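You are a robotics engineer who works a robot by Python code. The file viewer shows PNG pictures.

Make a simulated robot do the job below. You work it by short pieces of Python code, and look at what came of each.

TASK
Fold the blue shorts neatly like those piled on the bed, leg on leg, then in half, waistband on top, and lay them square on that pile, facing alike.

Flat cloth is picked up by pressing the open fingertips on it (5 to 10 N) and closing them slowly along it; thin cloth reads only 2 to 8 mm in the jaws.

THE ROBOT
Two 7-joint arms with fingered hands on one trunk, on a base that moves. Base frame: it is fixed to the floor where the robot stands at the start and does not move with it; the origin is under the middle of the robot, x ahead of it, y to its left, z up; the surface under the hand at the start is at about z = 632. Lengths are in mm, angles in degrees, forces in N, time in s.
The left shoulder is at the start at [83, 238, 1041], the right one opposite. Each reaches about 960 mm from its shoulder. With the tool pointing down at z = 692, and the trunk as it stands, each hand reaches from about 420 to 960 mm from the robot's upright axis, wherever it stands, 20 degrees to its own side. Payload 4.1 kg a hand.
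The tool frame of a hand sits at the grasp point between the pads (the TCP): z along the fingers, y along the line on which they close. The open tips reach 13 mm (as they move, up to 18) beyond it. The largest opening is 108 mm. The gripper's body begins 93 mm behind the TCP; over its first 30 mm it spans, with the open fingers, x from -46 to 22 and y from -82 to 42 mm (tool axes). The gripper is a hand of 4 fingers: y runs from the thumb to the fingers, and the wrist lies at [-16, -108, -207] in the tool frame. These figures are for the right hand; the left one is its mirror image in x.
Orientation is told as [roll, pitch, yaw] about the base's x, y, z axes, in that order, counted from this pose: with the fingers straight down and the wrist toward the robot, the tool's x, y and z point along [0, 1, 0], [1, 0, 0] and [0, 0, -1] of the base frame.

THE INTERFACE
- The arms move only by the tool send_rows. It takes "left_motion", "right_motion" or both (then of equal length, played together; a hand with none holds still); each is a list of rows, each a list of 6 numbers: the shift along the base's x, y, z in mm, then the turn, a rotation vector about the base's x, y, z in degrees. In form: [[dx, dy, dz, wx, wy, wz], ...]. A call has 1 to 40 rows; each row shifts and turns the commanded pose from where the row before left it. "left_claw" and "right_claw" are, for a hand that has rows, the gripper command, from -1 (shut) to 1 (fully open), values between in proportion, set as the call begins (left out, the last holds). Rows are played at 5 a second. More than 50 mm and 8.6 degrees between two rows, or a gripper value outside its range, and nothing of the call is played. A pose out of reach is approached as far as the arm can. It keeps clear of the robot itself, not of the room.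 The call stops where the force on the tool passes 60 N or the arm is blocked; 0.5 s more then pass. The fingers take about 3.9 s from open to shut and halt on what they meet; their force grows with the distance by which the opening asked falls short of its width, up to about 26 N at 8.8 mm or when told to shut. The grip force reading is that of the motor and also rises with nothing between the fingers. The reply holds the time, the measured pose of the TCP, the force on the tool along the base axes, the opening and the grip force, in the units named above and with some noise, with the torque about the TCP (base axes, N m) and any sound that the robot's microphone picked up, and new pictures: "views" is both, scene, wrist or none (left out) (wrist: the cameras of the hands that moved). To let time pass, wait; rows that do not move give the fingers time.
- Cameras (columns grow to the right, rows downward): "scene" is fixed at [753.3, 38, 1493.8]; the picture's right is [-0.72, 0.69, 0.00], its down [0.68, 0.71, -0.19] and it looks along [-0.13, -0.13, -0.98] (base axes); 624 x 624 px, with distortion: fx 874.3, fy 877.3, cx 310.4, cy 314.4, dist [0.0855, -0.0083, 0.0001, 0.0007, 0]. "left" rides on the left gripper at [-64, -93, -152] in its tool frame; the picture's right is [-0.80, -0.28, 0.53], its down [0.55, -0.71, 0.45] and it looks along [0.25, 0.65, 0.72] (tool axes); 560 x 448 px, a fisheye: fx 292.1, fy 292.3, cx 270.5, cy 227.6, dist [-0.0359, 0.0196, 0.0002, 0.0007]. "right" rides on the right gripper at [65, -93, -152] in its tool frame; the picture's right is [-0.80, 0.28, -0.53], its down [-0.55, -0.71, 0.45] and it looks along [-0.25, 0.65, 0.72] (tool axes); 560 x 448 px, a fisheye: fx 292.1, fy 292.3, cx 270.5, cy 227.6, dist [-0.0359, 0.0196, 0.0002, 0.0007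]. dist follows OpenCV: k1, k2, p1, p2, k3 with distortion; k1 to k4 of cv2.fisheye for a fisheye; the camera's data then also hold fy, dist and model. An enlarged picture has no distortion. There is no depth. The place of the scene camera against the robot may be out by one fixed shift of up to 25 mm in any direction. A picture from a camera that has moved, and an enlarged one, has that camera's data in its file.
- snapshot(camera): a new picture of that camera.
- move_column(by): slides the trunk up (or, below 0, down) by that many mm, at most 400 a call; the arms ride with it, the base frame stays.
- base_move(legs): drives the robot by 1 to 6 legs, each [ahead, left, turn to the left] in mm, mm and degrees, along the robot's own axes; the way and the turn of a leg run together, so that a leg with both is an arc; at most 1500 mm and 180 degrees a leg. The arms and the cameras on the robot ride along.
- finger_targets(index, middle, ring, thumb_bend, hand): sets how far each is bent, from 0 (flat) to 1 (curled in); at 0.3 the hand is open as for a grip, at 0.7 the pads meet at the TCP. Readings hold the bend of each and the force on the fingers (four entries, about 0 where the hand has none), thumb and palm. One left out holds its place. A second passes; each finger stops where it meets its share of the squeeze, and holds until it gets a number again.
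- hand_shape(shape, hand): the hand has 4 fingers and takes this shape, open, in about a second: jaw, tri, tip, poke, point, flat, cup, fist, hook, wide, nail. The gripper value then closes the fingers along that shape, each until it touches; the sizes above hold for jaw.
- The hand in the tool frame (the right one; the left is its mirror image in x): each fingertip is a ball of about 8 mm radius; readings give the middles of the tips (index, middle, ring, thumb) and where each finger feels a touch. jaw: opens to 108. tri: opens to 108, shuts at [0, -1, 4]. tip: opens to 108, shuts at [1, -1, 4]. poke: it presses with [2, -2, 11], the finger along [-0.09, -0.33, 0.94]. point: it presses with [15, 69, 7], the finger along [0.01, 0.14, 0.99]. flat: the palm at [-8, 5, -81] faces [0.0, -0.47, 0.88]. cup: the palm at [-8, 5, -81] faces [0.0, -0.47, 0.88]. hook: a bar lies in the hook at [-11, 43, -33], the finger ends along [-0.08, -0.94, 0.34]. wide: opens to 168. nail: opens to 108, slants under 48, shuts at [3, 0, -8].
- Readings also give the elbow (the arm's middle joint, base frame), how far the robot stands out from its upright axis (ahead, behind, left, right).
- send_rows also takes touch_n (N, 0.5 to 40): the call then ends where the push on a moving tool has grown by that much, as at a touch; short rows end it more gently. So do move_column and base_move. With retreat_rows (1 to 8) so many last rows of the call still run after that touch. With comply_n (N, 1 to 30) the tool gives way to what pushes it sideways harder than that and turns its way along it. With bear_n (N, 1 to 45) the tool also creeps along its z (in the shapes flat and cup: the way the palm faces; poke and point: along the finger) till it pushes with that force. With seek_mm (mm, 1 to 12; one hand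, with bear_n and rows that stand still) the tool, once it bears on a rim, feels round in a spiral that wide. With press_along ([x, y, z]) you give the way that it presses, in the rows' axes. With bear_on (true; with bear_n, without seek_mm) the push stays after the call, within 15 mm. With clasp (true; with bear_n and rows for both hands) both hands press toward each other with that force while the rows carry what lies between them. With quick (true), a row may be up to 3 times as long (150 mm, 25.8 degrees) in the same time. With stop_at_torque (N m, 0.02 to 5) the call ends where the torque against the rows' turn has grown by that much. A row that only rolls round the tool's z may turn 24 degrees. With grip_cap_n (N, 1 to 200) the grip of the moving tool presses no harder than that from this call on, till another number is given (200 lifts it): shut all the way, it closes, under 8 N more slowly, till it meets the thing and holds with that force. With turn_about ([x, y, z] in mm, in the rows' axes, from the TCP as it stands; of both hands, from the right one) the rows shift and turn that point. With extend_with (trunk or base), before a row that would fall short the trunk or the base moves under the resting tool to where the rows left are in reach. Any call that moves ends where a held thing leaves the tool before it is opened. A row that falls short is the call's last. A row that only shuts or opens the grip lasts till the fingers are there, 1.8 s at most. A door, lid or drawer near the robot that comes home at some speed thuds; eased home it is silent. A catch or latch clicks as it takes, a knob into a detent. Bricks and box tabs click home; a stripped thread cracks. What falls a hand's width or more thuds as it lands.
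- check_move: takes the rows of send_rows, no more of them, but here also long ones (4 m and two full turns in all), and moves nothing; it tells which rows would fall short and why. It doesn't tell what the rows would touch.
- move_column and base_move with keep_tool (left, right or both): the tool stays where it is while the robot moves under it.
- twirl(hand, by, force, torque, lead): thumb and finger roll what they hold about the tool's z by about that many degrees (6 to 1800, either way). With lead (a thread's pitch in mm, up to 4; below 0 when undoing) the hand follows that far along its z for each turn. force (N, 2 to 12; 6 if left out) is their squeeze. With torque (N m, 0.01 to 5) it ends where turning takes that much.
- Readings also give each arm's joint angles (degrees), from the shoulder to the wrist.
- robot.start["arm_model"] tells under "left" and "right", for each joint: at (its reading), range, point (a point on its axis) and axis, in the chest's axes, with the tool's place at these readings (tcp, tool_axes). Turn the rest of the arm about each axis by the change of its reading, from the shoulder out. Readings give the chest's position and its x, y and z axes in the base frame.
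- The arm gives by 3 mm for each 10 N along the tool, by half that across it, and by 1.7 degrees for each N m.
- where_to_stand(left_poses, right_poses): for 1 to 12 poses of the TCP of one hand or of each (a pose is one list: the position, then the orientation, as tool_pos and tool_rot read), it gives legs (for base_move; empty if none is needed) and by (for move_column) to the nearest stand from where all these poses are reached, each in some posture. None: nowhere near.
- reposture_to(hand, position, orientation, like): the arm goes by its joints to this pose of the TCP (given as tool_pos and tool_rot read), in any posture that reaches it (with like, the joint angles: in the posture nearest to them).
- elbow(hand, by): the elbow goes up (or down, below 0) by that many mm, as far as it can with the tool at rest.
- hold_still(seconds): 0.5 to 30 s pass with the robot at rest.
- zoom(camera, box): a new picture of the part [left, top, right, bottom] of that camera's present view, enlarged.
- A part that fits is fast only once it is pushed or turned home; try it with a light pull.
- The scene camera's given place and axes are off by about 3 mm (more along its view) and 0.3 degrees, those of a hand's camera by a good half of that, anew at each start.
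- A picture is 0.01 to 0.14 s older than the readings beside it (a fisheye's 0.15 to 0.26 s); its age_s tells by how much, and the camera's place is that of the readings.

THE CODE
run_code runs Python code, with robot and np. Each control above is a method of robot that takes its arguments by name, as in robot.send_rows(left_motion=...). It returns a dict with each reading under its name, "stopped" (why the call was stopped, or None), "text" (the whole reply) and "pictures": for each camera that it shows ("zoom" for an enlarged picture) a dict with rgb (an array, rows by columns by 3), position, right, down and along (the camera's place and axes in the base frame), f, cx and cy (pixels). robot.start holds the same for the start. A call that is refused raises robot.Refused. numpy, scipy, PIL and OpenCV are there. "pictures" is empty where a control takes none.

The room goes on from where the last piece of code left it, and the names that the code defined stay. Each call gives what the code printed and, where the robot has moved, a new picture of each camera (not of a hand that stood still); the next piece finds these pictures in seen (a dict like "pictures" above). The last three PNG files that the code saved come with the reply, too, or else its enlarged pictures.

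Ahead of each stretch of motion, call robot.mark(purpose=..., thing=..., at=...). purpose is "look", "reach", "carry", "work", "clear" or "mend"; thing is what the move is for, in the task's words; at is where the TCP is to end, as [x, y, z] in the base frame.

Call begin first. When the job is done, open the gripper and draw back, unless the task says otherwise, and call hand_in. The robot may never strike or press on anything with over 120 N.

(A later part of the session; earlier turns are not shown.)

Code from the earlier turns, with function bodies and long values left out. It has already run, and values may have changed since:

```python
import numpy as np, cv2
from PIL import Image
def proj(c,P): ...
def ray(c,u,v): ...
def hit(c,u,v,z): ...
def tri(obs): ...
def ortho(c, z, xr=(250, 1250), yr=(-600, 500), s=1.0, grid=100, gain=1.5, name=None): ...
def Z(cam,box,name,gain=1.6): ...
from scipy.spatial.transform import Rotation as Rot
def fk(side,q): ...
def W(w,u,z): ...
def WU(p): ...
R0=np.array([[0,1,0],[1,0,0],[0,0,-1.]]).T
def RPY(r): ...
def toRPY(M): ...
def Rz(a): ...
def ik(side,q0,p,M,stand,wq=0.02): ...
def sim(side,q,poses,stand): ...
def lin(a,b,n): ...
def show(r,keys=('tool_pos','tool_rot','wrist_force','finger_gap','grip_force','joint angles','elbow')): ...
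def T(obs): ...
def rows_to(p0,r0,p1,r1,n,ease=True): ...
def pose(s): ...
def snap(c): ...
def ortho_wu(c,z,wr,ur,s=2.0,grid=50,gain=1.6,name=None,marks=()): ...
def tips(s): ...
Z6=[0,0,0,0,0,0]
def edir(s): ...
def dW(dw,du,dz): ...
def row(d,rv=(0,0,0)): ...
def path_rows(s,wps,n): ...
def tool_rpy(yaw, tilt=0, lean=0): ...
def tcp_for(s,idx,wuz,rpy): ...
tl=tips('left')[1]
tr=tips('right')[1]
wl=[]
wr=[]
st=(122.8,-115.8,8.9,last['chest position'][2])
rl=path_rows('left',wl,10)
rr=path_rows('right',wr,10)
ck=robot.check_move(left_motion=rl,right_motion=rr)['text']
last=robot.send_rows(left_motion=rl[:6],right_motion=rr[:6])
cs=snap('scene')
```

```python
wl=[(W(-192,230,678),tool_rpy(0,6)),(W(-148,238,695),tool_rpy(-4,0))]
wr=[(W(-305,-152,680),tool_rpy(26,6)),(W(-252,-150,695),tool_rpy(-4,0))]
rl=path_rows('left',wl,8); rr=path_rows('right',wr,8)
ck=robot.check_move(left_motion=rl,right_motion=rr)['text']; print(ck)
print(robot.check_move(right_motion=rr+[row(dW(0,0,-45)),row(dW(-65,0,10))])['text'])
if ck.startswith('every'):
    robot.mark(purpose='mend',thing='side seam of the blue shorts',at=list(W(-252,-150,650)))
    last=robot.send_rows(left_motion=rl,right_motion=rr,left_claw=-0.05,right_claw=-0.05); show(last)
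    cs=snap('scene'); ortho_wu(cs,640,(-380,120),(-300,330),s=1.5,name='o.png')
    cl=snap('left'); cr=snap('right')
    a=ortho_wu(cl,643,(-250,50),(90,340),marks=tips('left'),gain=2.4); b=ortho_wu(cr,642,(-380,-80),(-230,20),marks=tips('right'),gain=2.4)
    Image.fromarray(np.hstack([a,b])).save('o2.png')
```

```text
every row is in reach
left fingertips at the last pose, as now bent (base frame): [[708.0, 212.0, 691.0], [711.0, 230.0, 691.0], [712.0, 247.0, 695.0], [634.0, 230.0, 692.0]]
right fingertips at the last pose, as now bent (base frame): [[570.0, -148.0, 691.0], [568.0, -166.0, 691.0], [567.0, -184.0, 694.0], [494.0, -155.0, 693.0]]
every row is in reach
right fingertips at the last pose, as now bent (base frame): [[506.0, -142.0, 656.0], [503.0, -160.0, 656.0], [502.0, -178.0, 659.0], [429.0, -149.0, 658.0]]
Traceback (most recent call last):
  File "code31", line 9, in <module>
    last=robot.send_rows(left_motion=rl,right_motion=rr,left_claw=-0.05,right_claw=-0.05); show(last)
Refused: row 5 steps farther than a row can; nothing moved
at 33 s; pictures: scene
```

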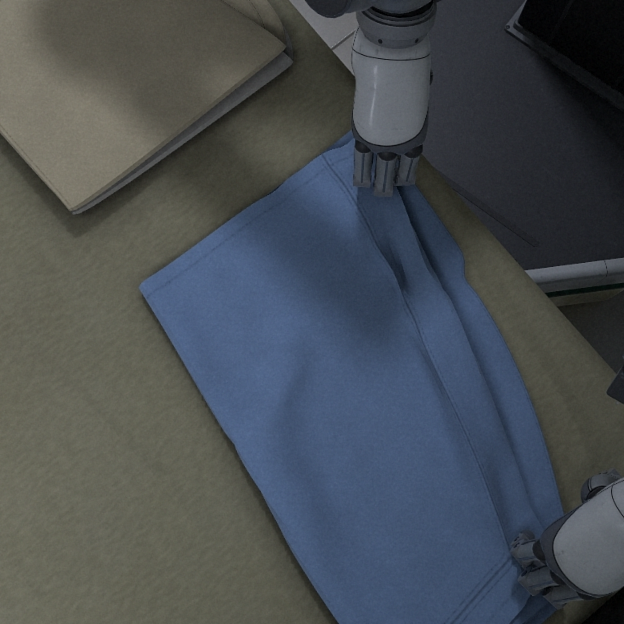

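```python
def okrows(rs): 
    a=np.array(rs); return np.linalg.norm(a[:,:3],axis=1).max()<=49.5 and np.linalg.norm(a[:,3:],axis=1).max()<=8.5
rl=path_rows('left',wl,9); rr=path_rows('right',wr,9); print(okrows(rl),okrows(rr))
robot.mark(purpose='mend',thing='side seam of the blue shorts',at=list(W(-252,-150,650)))
last=robot.send_rows(left_motion=rl,right_motion=rr,left_claw=-0.05,right_claw=-0.05); show(last)
cs=snap('scene'); ortho_wu(cs,640,(-380,120),(-300,330),s=1.5,name='o.png')
cl=snap('left'); cr=snap('right')
a=ortho_wu(cl,643,(-250,50),(90,340),marks=tips('left'),gain=2.4); b=ortho_wu(cr,642,(-380,-80),(-230,20),marks=tips('right'),gain=2.4)
Image.fromarray(np.hstack([a,b])).save('o2.png')
```

```text
True True
t 35.7 stopped None base [122.8, -115.8, 8.9] chest [126.0, -112.3, 1064.7]
  left {'tool_pos': [672.1, 223.3, 694.6], 'tool_rot': [0.1, -0.1, -4.0], 'wrist_force': [-0.1, 0.0, -0.2], 'finger_gap': 50.4, 'grip_force': 0.0, 'joint angles': [15.5, 21.0, -13.1, 118.2, 18.6, -89.1, 14.6], 'elbow': [273.0, 277.0, 727.0]} | wu [-147.6  238.7  694.6] elb wu [-549.9  255.3  727. ]
  right {'tool_pos': [531.8, -153.9, 694.8], 'tool_rot': [0.4, 0.3, -4.0], 'wrist_force': [-1.6, 0.8, -0.6], 'finger_gap': 50.6, 'grip_force': 0.0, 'joint angles': [46.1, 39.5, -64.9, 138.3, -157.0, 113.7, -81.9], 'elbow': [540.0, -477.0, 874.0]} | wu [-252.4 -149.9  694.8] elb wu [-214.4 -470.8  874. ]
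at 36 s; pictures: scene, right, left, o.png, o2.png
```

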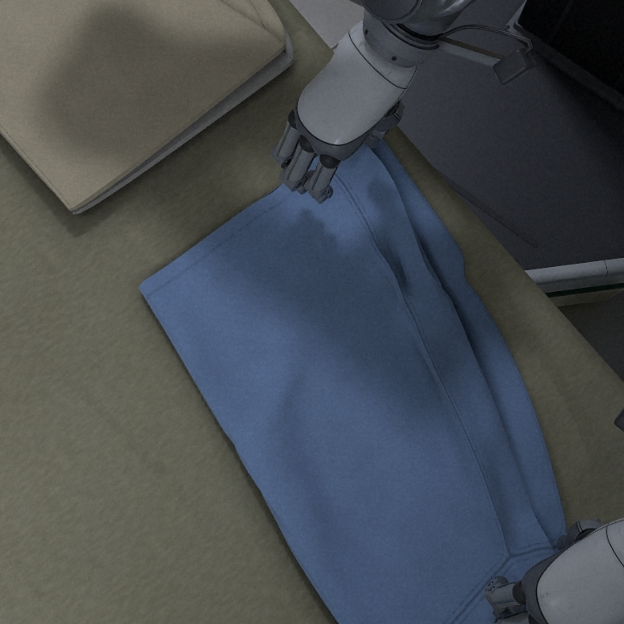

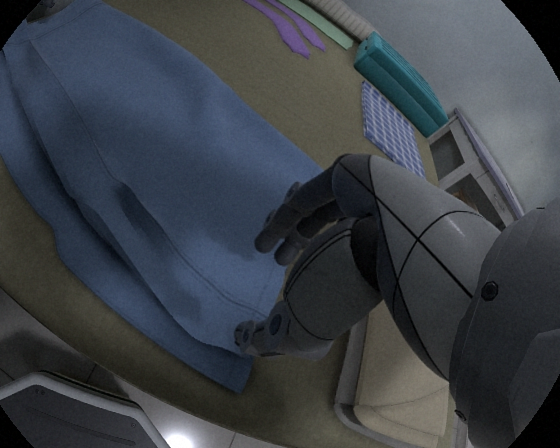

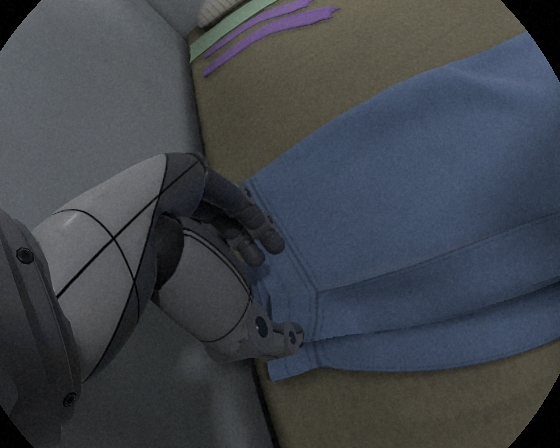

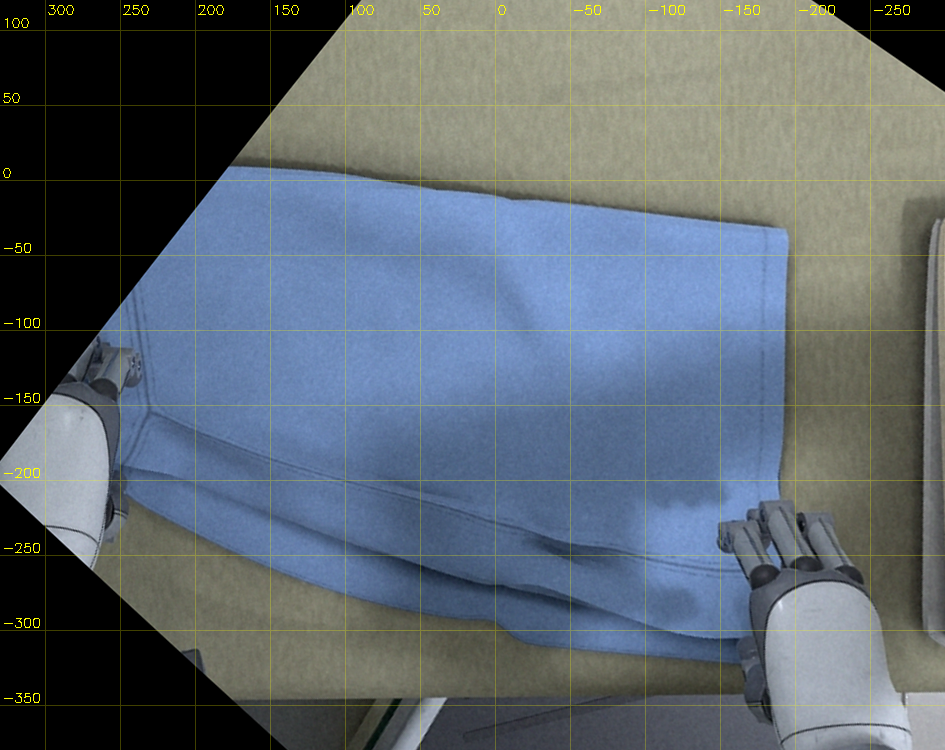

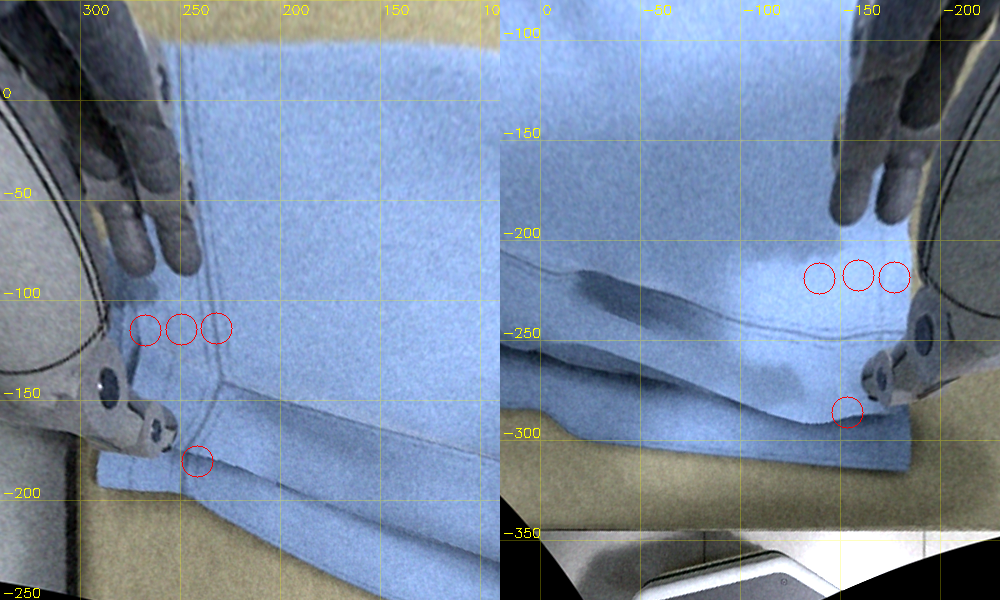

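```python
rl=rows_to(*pose('left'),W(-146,224,660),[0,0,-6],3); rr=rows_to(*pose('right'),W(-248,-150,660),[0,0,-4],3)
last=robot.send_rows(left_motion=rl,right_motion=rr,left_claw=-0.2,right_claw=-0.2)
last=robot.send_rows(left_motion=[Z6]*7,right_motion=[Z6]*7,bear_n=6); show(last)
print(np.array(tips('left')),np.array(tips('right')))
last=robot.send_rows(left_motion=[Z6]*9,right_motion=[Z6]*9,left_claw=-1,right_claw=-1,bear_n=6); show(last)
print(np.array(tips('left')),np.array(tips('right')))
zl=Z('left',[190,190,380,380],'zl.png',2.6); zr=Z('right',[160,190,350,380],'zr.png',2.4)
```

```text
t 38.7 stopped None base [122.8, -115.8, 8.9] chest [125.3, -112.6, 1065.6]
  left {'tool_pos': [671.9, 208.6, 648.6], 'tool_rot': [0.1, -0.1, -6.0], 'wrist_force': [1.6, -0.3, 2.6], 'finger_gap': 44.7, 'grip_force': 0.1, 'joint angles': [12.6, 19.5, -15.9, 113.8, 16.6, -81.8, 12.5], 'elbow': [255.0, 265.0, 718.0]} | wu [-146.4  224.   648.6] elb wu [-566.7  241.7  718. ]
  right {'tool_pos': [536.0, -154.2, 648.4], 'tool_rot': [0.1, -0.1, -3.9], 'wrist_force': [-1.6, 0.6, 4.7], 'finger_gap': 43.6, 'grip_force': 0.2, 'joint angles': [48.8, 40.1, -75.5, 133.1, -160.3, 106.3, -75.8], 'elbow': [548.0, -475.0, 885.0]} | wu [-248.2 -149.8  648.4] elb wu [-206.6 -468.1  885. ]
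[[-117.2  215.1  645. ]
 [-117.8  233.8  644.7]
 [-116.5  251.2  648.6]
 [-177.1  226.7  645.5]] [[-219.6 -141.3  644.4]
 [-219.9 -159.2  644. ]
 [-218.2 -176.8  647.4]
 [-279.1 -154.   644.7]]
t 43.0 stopped None base [122.8, -115.8, 8.9] chest [125.3, -112.5, 1065.5]
  left {'tool_pos': [672.0, 207.9, 648.7], 'tool_rot': [0.1, -0.1, -6.0], 'wrist_force': [2.6, -0.1, 6.2], 'finger_gap': 0.0, 'grip_force': 25.6, 'joint angles': [12.6, 19.4, -15.9, 113.9, 16.5, -82.0, 12.6], 'elbow': [255.0, 265.0, 718.0]} | wu [-146.3  223.3  648.7] elb wu [-566.7  241.7  718. ]
  right {'tool_pos': [536.5, -153.3, 649.2], 'tool_rot': [0.1, -0.1, -3.8], 'wrist_force': [-1.0, 1.6, 5.9], 'finger_gap': 0.0, 'grip_force': 26.1, 'joint angles': [48.9, 40.0, -75.5, 133.0, -160.1, 106.2, -75.9], 'elbow': [548.0, -474.0, 885.0]} | wu [-247.8 -148.8  649.2] elb wu [-206.7 -467.1  885. ]
[[-143.8  214.3  643.7]
 [-139.1  232.8  644.1]
 [-145.2  250.6  647.6]
 [-157.4  223.5  644.6]] [[-248.8 -139.2  645.6]
 [-244.9 -158.9  644.5]
 [-246.2 -177.2  648. ]
 [-262.3 -149.   646.8]]
at 43 s; pictures: scene, right, left, zl.png, zr.png
```

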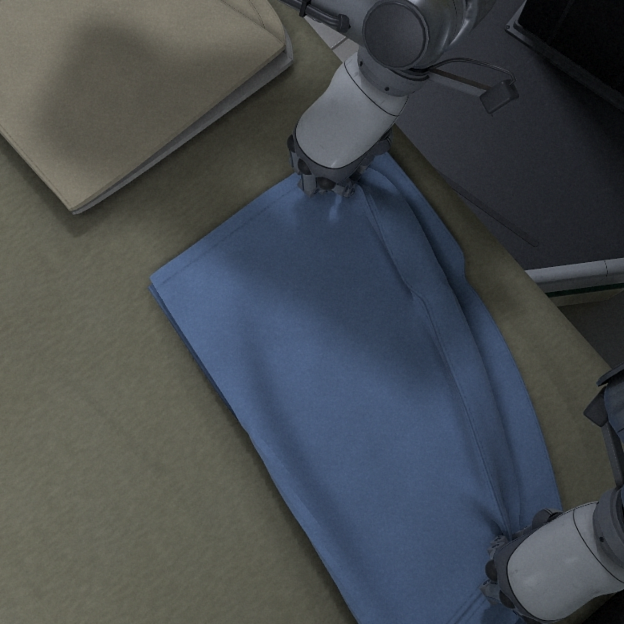

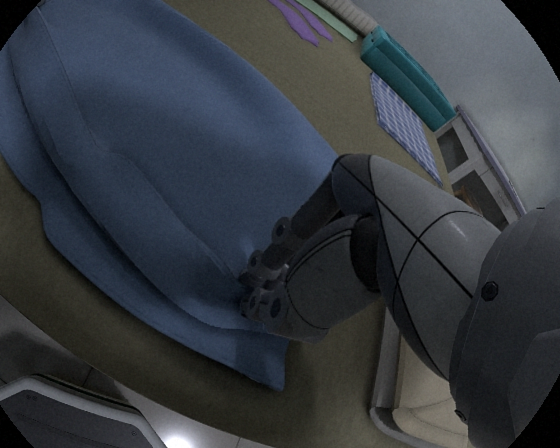

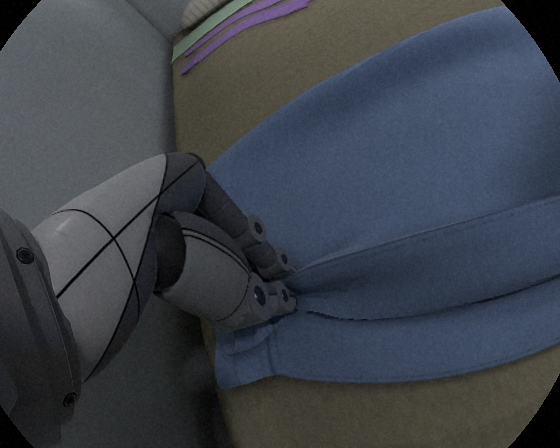

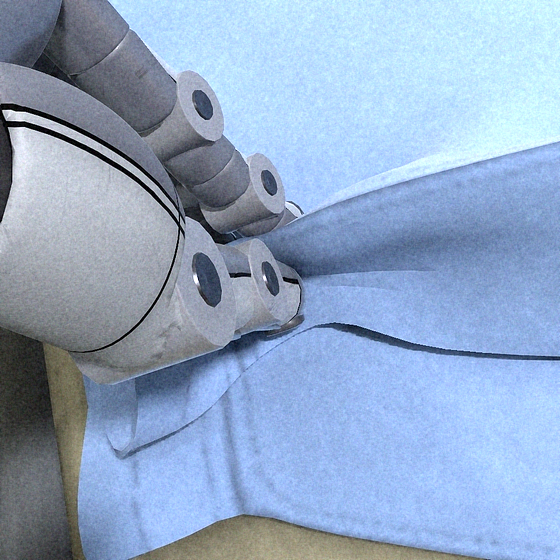

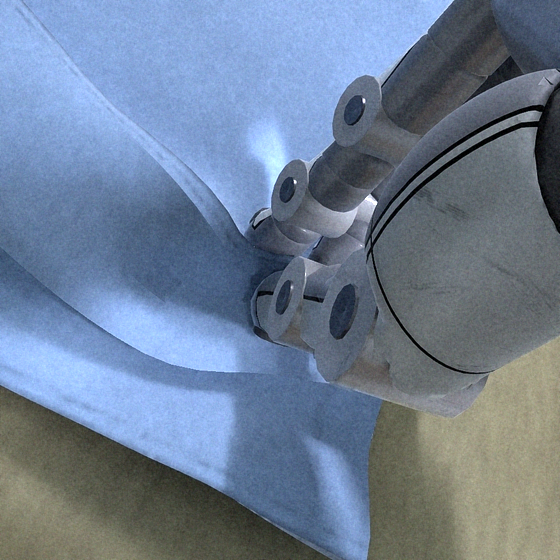

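```python
robot.mark(purpose='mend',thing='side seam of the blue shorts',at=list(W(-312,-152,662)))
last=robot.send_rows(left_motion=[row(dW(0,2,8)),row(dW(0,3,16)),row(dW(2,3,16)),row(dW(3,2,10))],right_motion=[row(dW(0,0,8)),row(dW(1,-1,16)),row(dW(5,-1,18)),row(dW(6,0,12))]); show(last)
cs=snap('scene'); ortho_wu(cs,640,(-380,120),(-300,330),s=1.5,name='o.png')
zl=Z('left',[190,190,448,448],'zl.png',2.6); zr=Z('right',[110,190,368,448],'zr.png',2.4)
```

```text
t 44.3 stopped None base [122.8, -115.8, 8.9] chest [126.4, -112.3, 1064.7]
  left {'tool_pos': [677.5, 217.2, 697.4], 'tool_rot': [0.1, 0.0, -5.9], 'wrist_force': [1.5, -2.6, -1.1], 'finger_gap': 0.0, 'grip_force': 25.9, 'joint angles': [16.6, 21.1, -13.5, 117.7, 20.0, -89.2, 13.7], 'elbow': [280.0, 278.0, 730.0]} | wu [-141.6  233.1  697.4] elb wu [-543.1  256.9  730. ]
  right {'tool_pos': [547.8, -157.1, 700.3], 'tool_rot': [0.1, 0.0, -3.9], 'wrist_force': [0.5, 2.2, -0.9], 'finger_gap': 0.0, 'grip_force': 26.2, 'joint angles': [63.9, 42.2, -81.3, 135.6, -147.2, 104.9, -65.5], 'elbow': [594.0, -455.0, 969.0]} | wu [-236.2 -151.6  700.3] elb wu [-162.7 -443.9  969. ]
at 44 s; pictures: scene, right, left, o.png, zl.png, zr.png
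```

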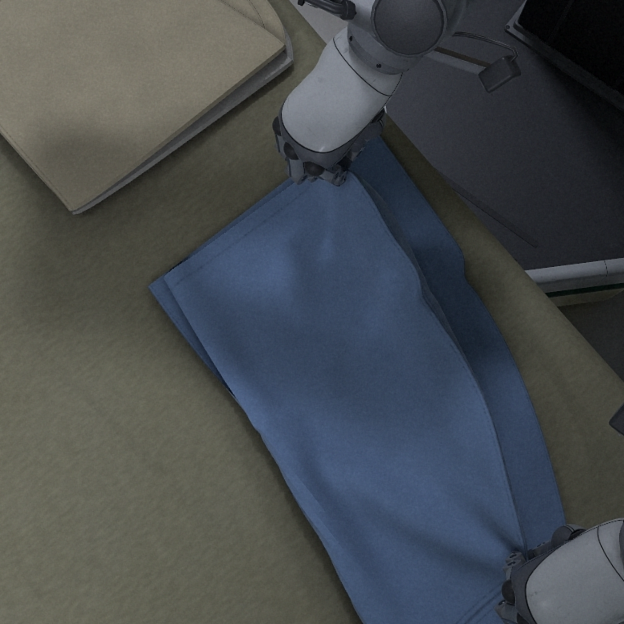

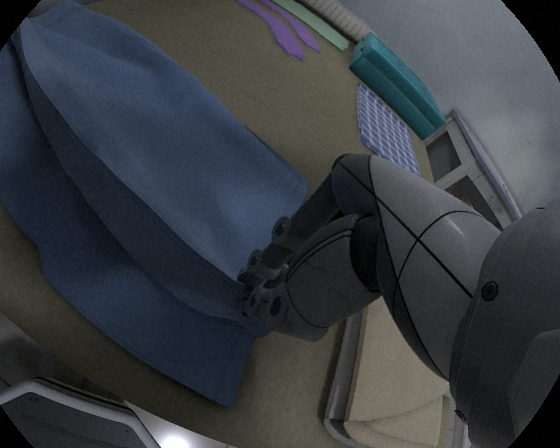

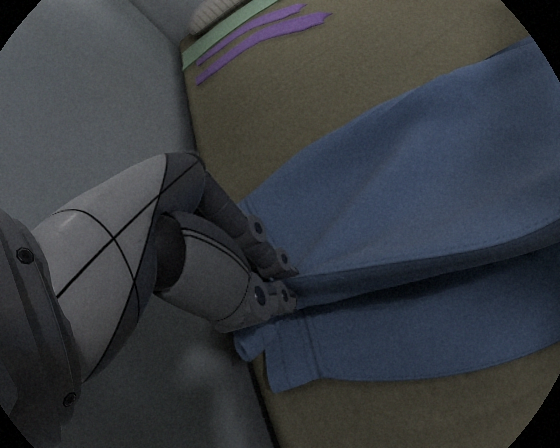

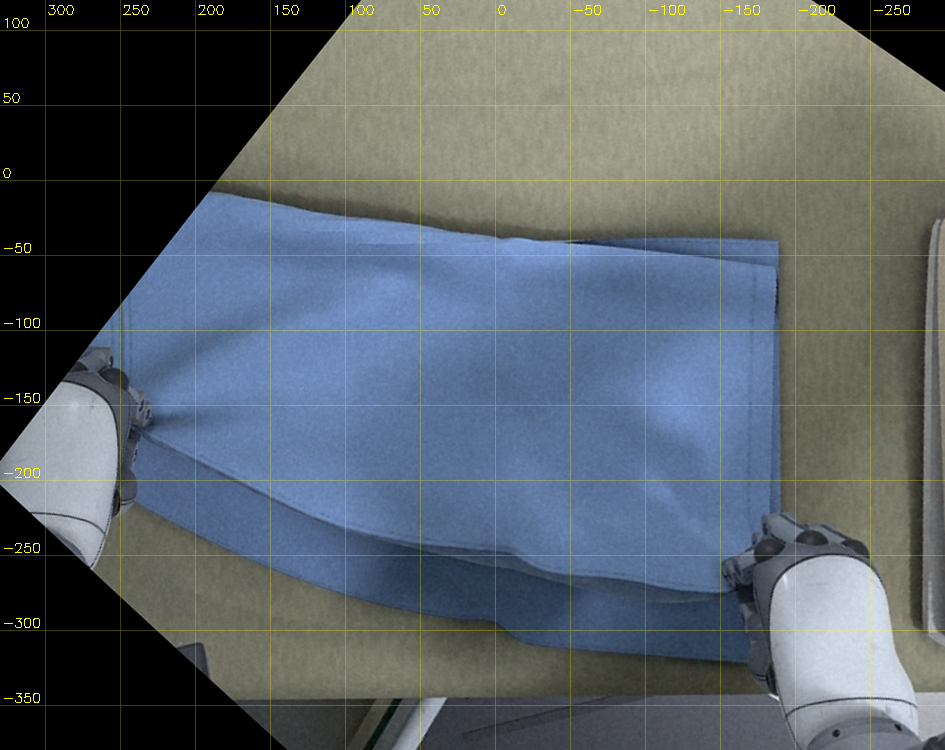

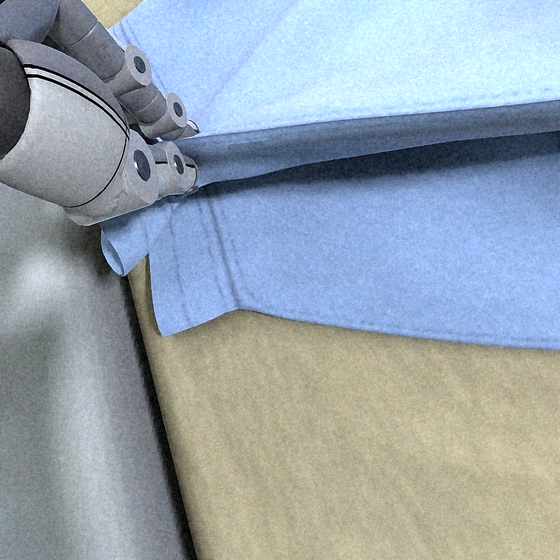

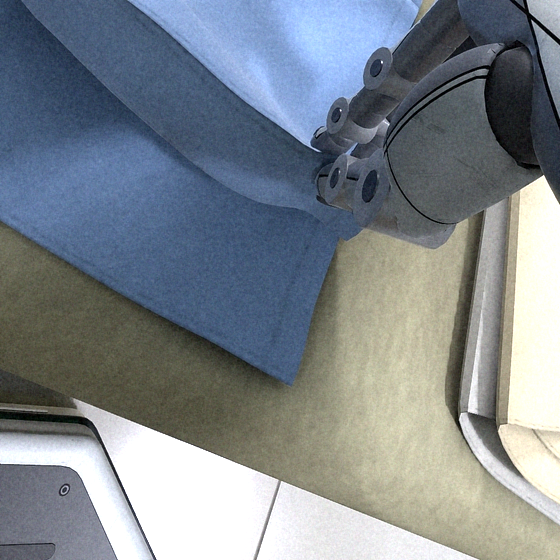

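```python
wr=[(-190,-151,770,[0,0,-3]),(-130,-151,838,[0,0,-2]),(-60,-150,895,[0,0,-1]),(22,-150,918,[0,0,0])]
wl=[(-112,235,738,[0,0,-4]),(-78,237,772,[0,0,-2]),(-36,238,802,[0,0,0]),(14,238,816,[0,0,2])]
rl=path_rows('left',[(W(*w[:3]),w[3]) for w in wl],14); rr=path_rows('right',[(W(*w[:3]),w[3]) for w in wr],14)
ck=robot.check_move(left_motion=rl,right_motion=rr)['text']; print(ck,okrows(rl),okrows(rr))
if ck.startswith('every'):
    last=robot.send_rows(left_motion=rl,right_motion=rr); show(last)
    cs=snap('scene'); ortho_wu(cs,637,(-380,150),(-300,330),s=1.5,name='o.png')
    zl=Z('left',[230,120,560,448],'zl.png',2.4); zr=Z('right',[0,80,340,420],'zr.png',2.2)
```

```text
every row is in reach
left fingertips at the last pose, as now bent (base frame): [[837.0, 199.0, 811.0], [840.0, 218.0, 812.0], [833.0, 234.0, 815.0], [824.0, 206.0, 812.0]]
right fingertips at the last pose, as now bent (base frame): [[805.0, -171.0, 914.0], [808.0, -190.0, 913.0], [806.0, -208.0, 917.0], [791.0, -180.0, 915.0]] True True
t 47.8 stopped None base [122.8, -115.8, 8.9] chest [127.9, -112.7, 1065.1]
  left {'tool_pos': [833.8, 207.0, 816.5], 'tool_rot': [-0.3, 0.0, 1.7], 'wrist_force': [0.7, -1.7, -0.2], 'finger_gap': 0.0, 'grip_force': 25.9, 'joint angles': [44.1, 19.0, -13.3, 93.4, 20.5, -93.3, 20.6], 'elbow': [444.0, 257.0, 831.0]} | wu [ 14.9 237.4 816.5] elb wu [-377.8  251.2  831. ]
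  right {'tool_pos': [806.3, -180.0, 919.0], 'tool_rot': [-0.2, 0.1, -0.2], 'wrist_force': [-0.5, 2.8, -2.5], 'finger_gap': 0.0, 'grip_force': 25.9, 'joint angles': [86.6, 59.4, -71.0, 99.1, -115.1, 78.5, -110.2], 'elbow': [583.0, -508.0, 1147.0]} | wu [  23.3 -150.5  919. ] elb wu [-168.7 -497.7 1147. ]
at 48 s; pictures: scene, right, left, o.png, zl.png, zr.png
```

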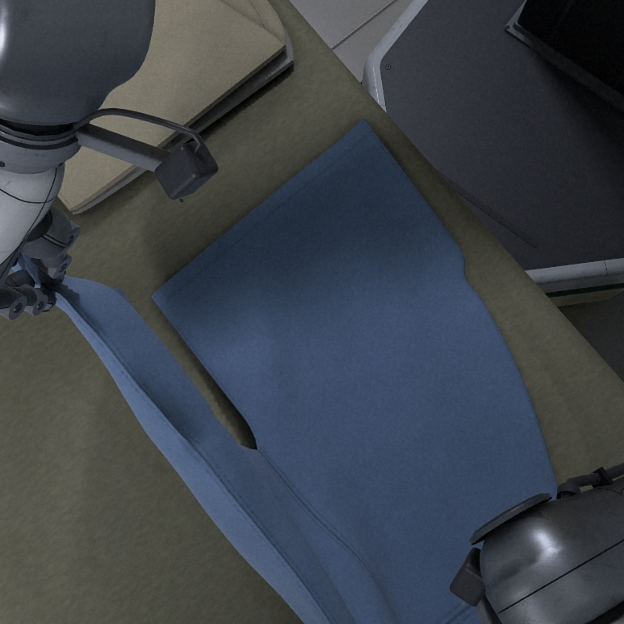

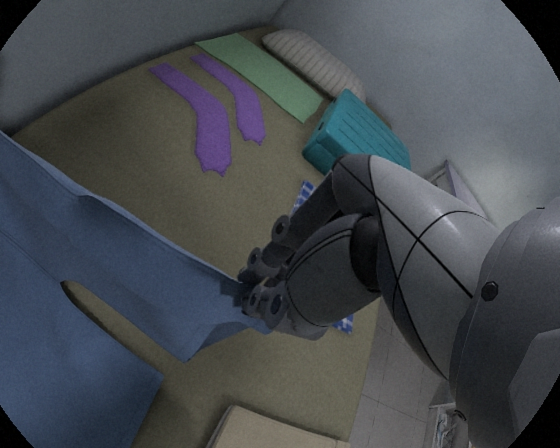

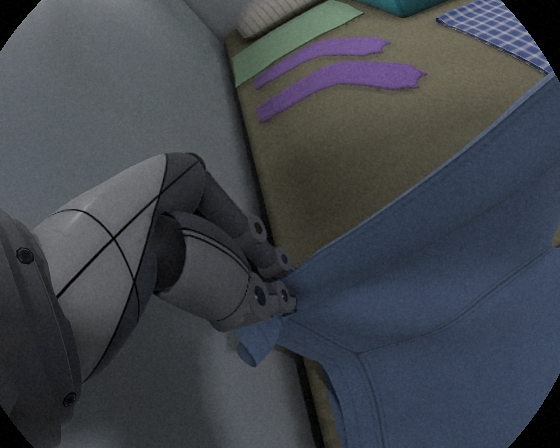

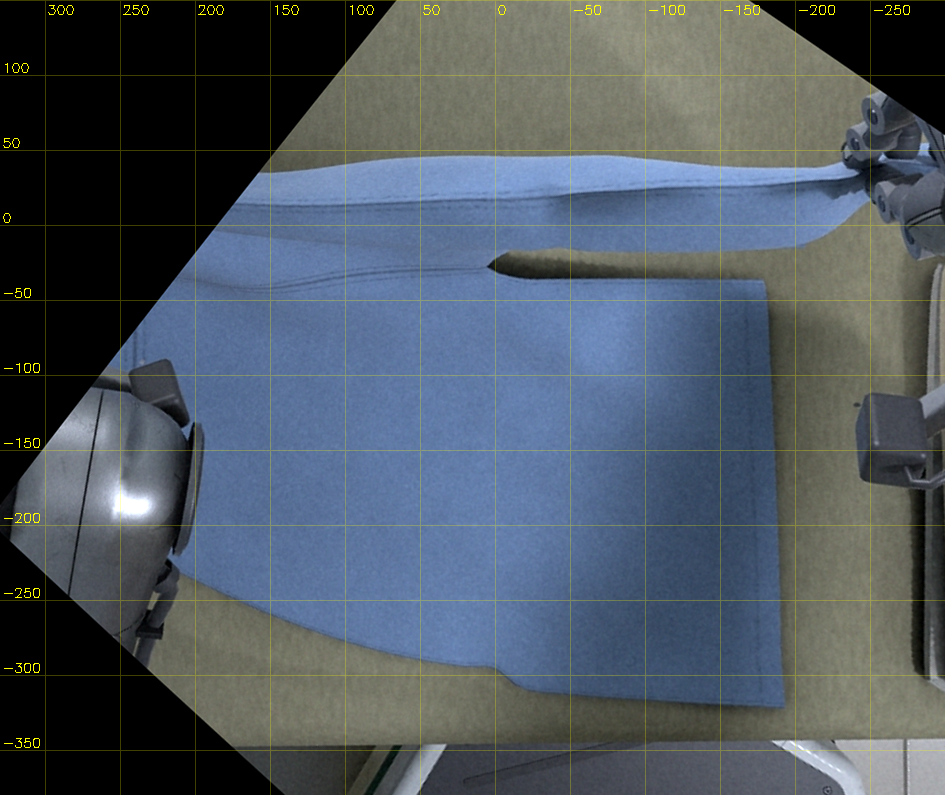

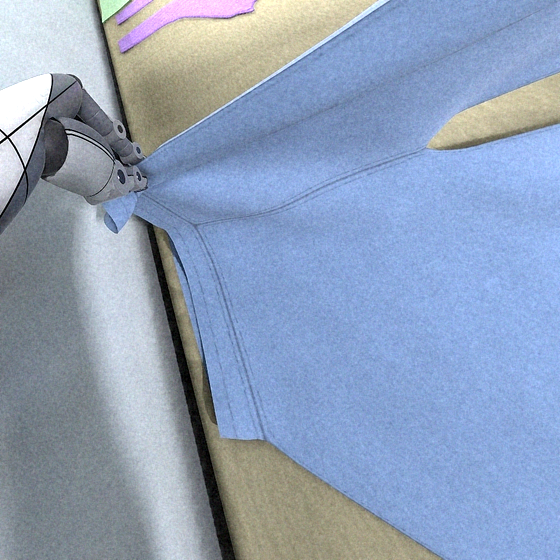

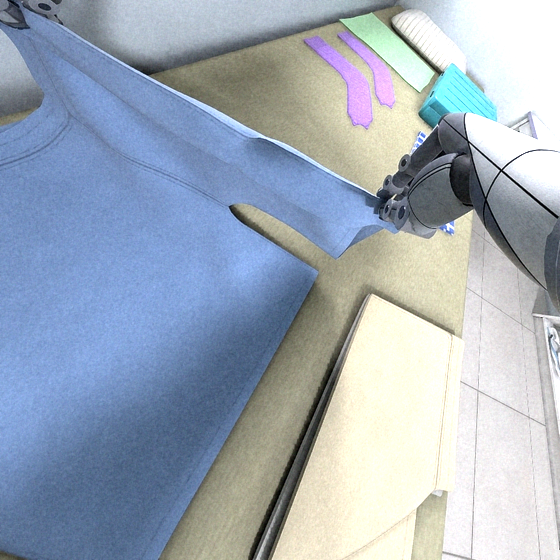

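```python
P4=dict(seen)
cf=tri([(zl,197,226),(zr,68,120)]); cro=tri([(zl,428,148),(zr,229,205)])
print('cf',WU(cf[0]),cf[1],'crotch',WU(cro[0]),cro[1])
SOFF=np.array([7.5,-1.5,0]); 
def S_(c): d=dict(c); d['position']=c['position']+SOFF; return d
print('crotch s',T([(S_(cs),258,448),(zr,229,205)]), 'corner',T([(S_(cs),120,290),(zr,337,258)]))
for z in [660,680,700,720,740]:
    p=hit(zr,337,258,z); print(z,WU(p),np.linalg.norm(p-cro[0]).round(), np.linalg.norm(p-W(20,-150,915)).round())
print('L pinch to cf',np.linalg.norm(cf[0]-W(10,237,812)),'R pinch to crotch',np.linalg.norm(cro[0]-W(18,-150,915)))
print('near inner hem',WU(hit(zr,319,271,638)),'near waist',WU(hit(zl,222,438,640)),WU(hit(zl,264,440,638)))
a=Z('left',[215,250,335,370],'a.png',2.6); b=Z('right',[160,250,300,390],'b.png',2.4); c=Z('right',[0,100,120,220],'c.png',2.4)
```

```text
cf [-25.6 229.7 685.2] [2.175187158575554, 2.1751871585755276] crotch [-20.4  10.8 695.2] [1.8848118035578485, 1.8848118035577621]
crotch s (array([-21.5,   8.9, 704.7]), array([1.7, 1.7])) corner (array([ -13.6, -168. ,  750.4]), array([0.6, 0.6]))
660 [   3.4 -188.2  660. ] 204.0 258.0
680 [  -0.5 -183.6  680. ] 196.0 238.0
700 [  -4.3 -179.   700. ] 191.0 218.0
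720 [  -8.1 -174.4  720. ] 187.0 199.0
740 [ -11.9 -169.8  740. ] 186.0 179.0
L pinch to cf 131.90187705535155 R pinch to crotch 275.01374937089
near inner hem [ -26.9 -174.9  638. ] near waist [-197.7  290.6  640. ] [-198.7  251.7  638. ]
at 50 s; pictures: a.png, b.png, c.png
```

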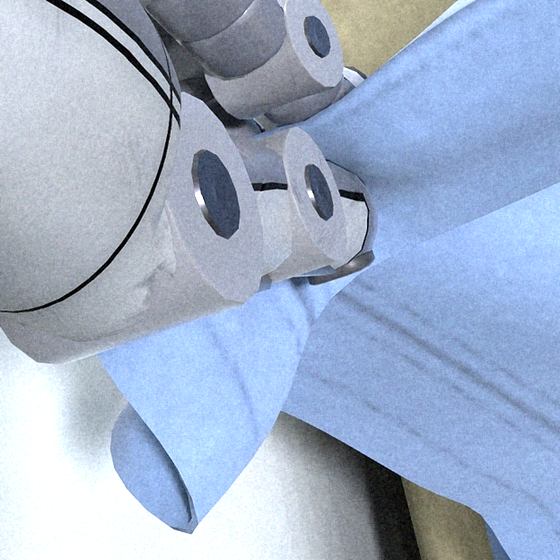

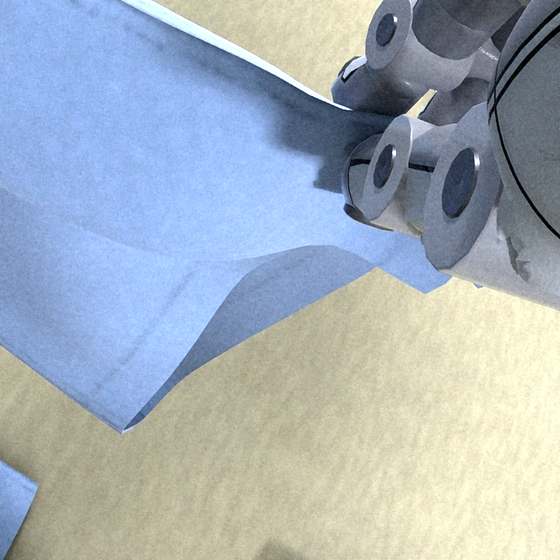

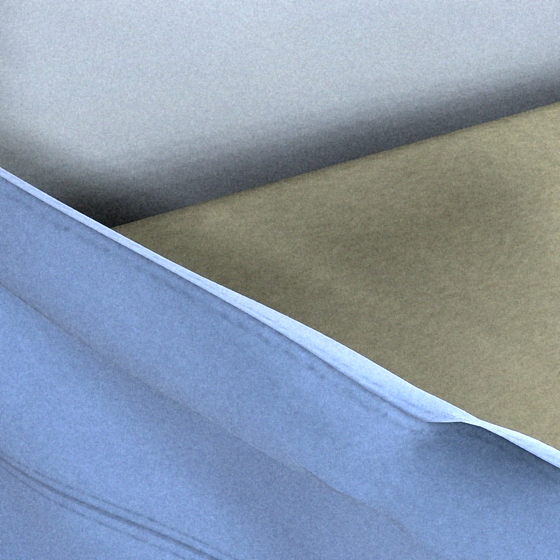

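```python
wr=[(14,-150,872,[0,0,2]),(-6,-150,836,[0,0,5]),(-52,-151,802,[0,0,8]),(-104,-151,760,[0,0,11]),(-156,-151,716,[0,0,14]),(-196,-151,682,[0,0,16]),(-224,-151,662,[0,0,18])]
wl=[(10,237,786,[0,0,2]),(-4,237,764,[0,0,2]),(-32,236,742,[0,0,2]),(-62,236,716,[0,0,2]),(-92,236,692,[0,0,2]),(-114,236,673,[0,0,2]),(-130,236,662,[0,0,2])]
rl=path_rows('left',[(W(*w[:3]),w[3]) for w in wl],20); rr=path_rows('right',[(W(*w[:3]),w[3]) for w in wr],20)
ck=robot.check_move(left_motion=rl,right_motion=rr)['text']; print(ck,okrows(rl),okrows(rr))
if ck.startswith('every'):
    robot.mark(purpose='mend',thing='far leg of the blue shorts',at=list(W(-224,-151,662)))
    last=robot.send_rows(left_motion=rl,right_motion=rr); show(last)
    cs=S_(snap('scene')); ortho_wu(cs,640,(-380,120),(-300,330),s=1.5,name='o.png')
    zl=Z('left',[190,150,470,430],'zl.png',2.6); zr=Z('right',[110,150,390,430],'zr.png',2.4)
```

```text
every row is in reach
left fingertips at the last pose, as now bent (base frame): [[692.0, 211.0, 656.0], [695.0, 230.0, 658.0], [688.0, 246.0, 660.0], [679.0, 218.0, 657.0]]
right fingertips at the last pose, as now bent (base frame): [[556.0, -148.0, 657.0], [565.0, -166.0, 655.0], [567.0, -184.0, 660.0], [546.0, -162.0, 658.0]] True True
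t 54.6 stopped None base [122.8, -115.8, 8.9] chest [126.3, -112.6, 1065.2]
  left {'tool_pos': [688.4, 219.1, 662.3], 'tool_rot': [0.1, 0.3, 2.2], 'wrist_force': [1.9, -2.5, 1.5], 'finger_gap': 0.0, 'grip_force': 26.5, 'joint angles': [15.5, 19.1, -16.0, 112.1, 12.3, -84.7, 20.1], 'elbow': [275.0, 263.0, 723.0]} | wu [-131.   236.   662.3] elb wu [-546.6  241.5  723. ]
  right {'tool_pos': [558.9, -157.0, 662.2], 'tool_rot': [0.0, -0.1, 18.0], 'wrist_force': [1.0, 1.7, 0.0], 'finger_gap': 0.0, 'grip_force': 26.5, 'joint angles': [60.6, 49.5, -85.0, 133.8, -155.8, 82.8, -85.9], 'elbow': [573.0, -505.0, 971.0]} | wu [-225.2 -150.4  662.2] elb wu [-179.  -495.7  971. ]
at 55 s; pictures: scene, right, left, o.png, zl.png, zr.png
```

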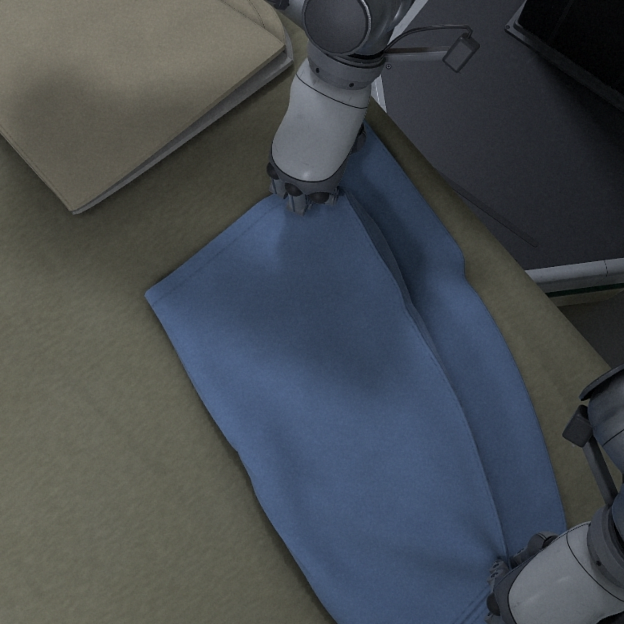

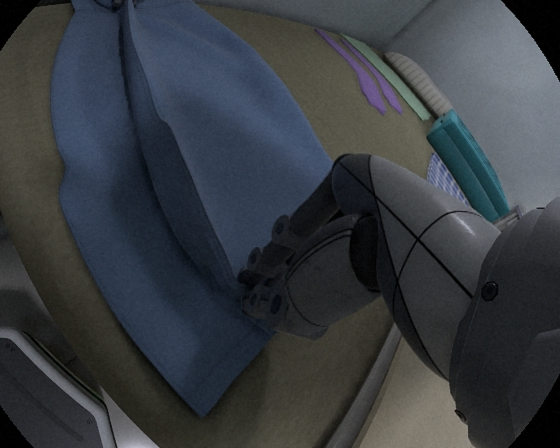

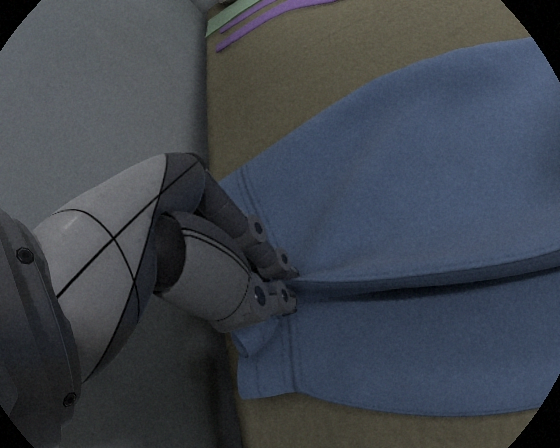

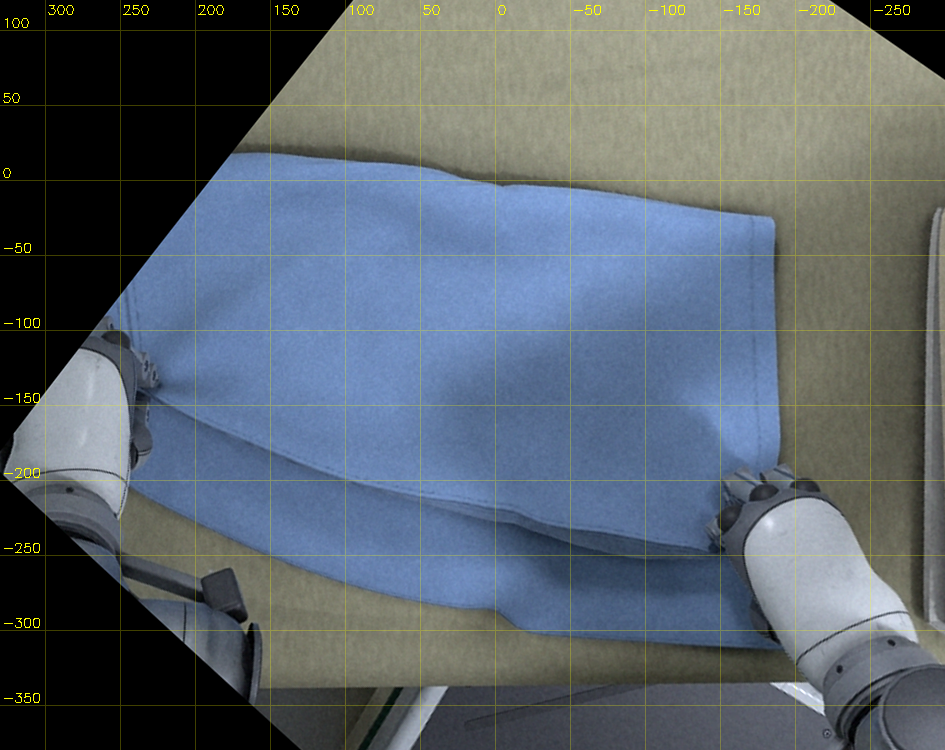

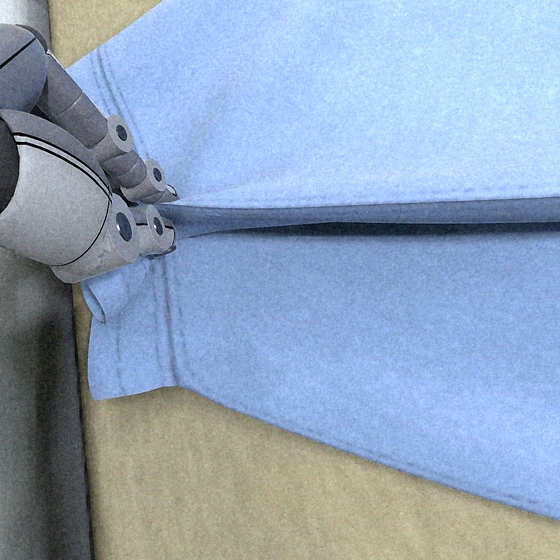

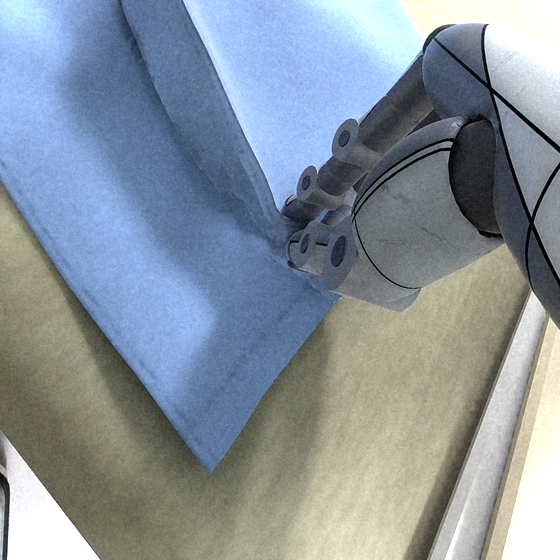

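```python
def tcp_tip(s,tip,wuz,rpy): return W(*wuz)-RPY(rpy)@np.array(tip)
tipL=[10,32.3,4.0]; tipR=[-10.6,31.8,3.4]
a=tool_rpy(0,12); b=tool_rpy(4,12)
pl=tcp_tip('left',tipL,(-118,243,659),a); pr=tcp_tip('right',tipR,(-212,-157,659),b)
rl=rows_to(*pose('left'),pl,a,6)+[Z6]; rr=rows_to(*pose('right'),pr,b,6)+[Z6]
ck=robot.check_move(left_motion=rl+[row(dW(-80,0,-15))],right_motion=rr+[row(dW(-90,0,-15))])['text']; print(ck,okrows(rl),okrows(rr))
last=robot.send_rows(left_motion=rl,right_motion=rr,left_claw=-0.1,right_claw=-0.1); show(last)
print(np.array(tips('left')),np.array(tips('right')))
cs=S_(snap('scene')); ortho_wu(cs,642,(-380,120),(-300,330),s=1.5,name='o.png',marks=tips('left')+tips('right'))
zl=Z('left',[190,150,470,430],'zl.png',2.6); zr=Z('right',[110,150,390,430],'zr.png',2.4)
```

```text
every row is in reach
left fingertips at the last pose, as now bent (base frame): [[594.0, 214.0, 648.0], [597.0, 233.0, 650.0], [592.0, 250.0, 653.0], [581.0, 222.0, 652.0]]
right fingertips at the last pose, as now bent (base frame): [[450.0, -139.0, 649.0], [453.0, -159.0, 647.0], [452.0, -177.0, 652.0], [437.0, -150.0, 653.0]] True True
t 56.2 stopped None base [122.8, -115.8, 8.9] chest [126.5, -112.4, 1065.1]
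  left {'tool_pos': [671.6, 216.2, 668.7], 'tool_rot': [0.1, 11.9, 0.1], 'wrist_force': [1.0, 0.2, 0.0], 'finger_gap': 49.1, 'grip_force': 0.0, 'joint angles': [20.5, 20.0, -15.7, 110.5, 19.5, -97.9, 19.5], 'elbow': [307.0, 271.0, 737.0]} | wu [-147.4  231.6  668.7] elb wu [-515.5  252.5  737. ]
  right {'tool_pos': [540.0, -157.4, 667.7], 'tool_rot': [0.0, 12.0, 4.4], 'wrist_force': [0.4, 0.4, 0.2], 'finger_gap': 49.5, 'grip_force': 0.0, 'joint angles': [60.5, 46.7, -79.6, 129.0, -139.4, 89.1, -79.7], 'elbow': [579.0, -488.0, 965.0]} | wu [-243.9 -152.6  667.7] elb wu [-174.6 -478.2  965. ]
[[-116.3  224.9  658.2]
 [-117.9  243.9  657.7]
 [-118.6  260.8  662.1]
 [-180.4  231.8  673.7]] [[-214.8 -137.9  657. ]
 [-212.2 -158.   657.6]
 [-208.8 -174.9  660.3]
 [-276.2 -160.5  671.3]]
at 56 s; pictures: scene, right, left, o.png, zl.png, zr.png
```

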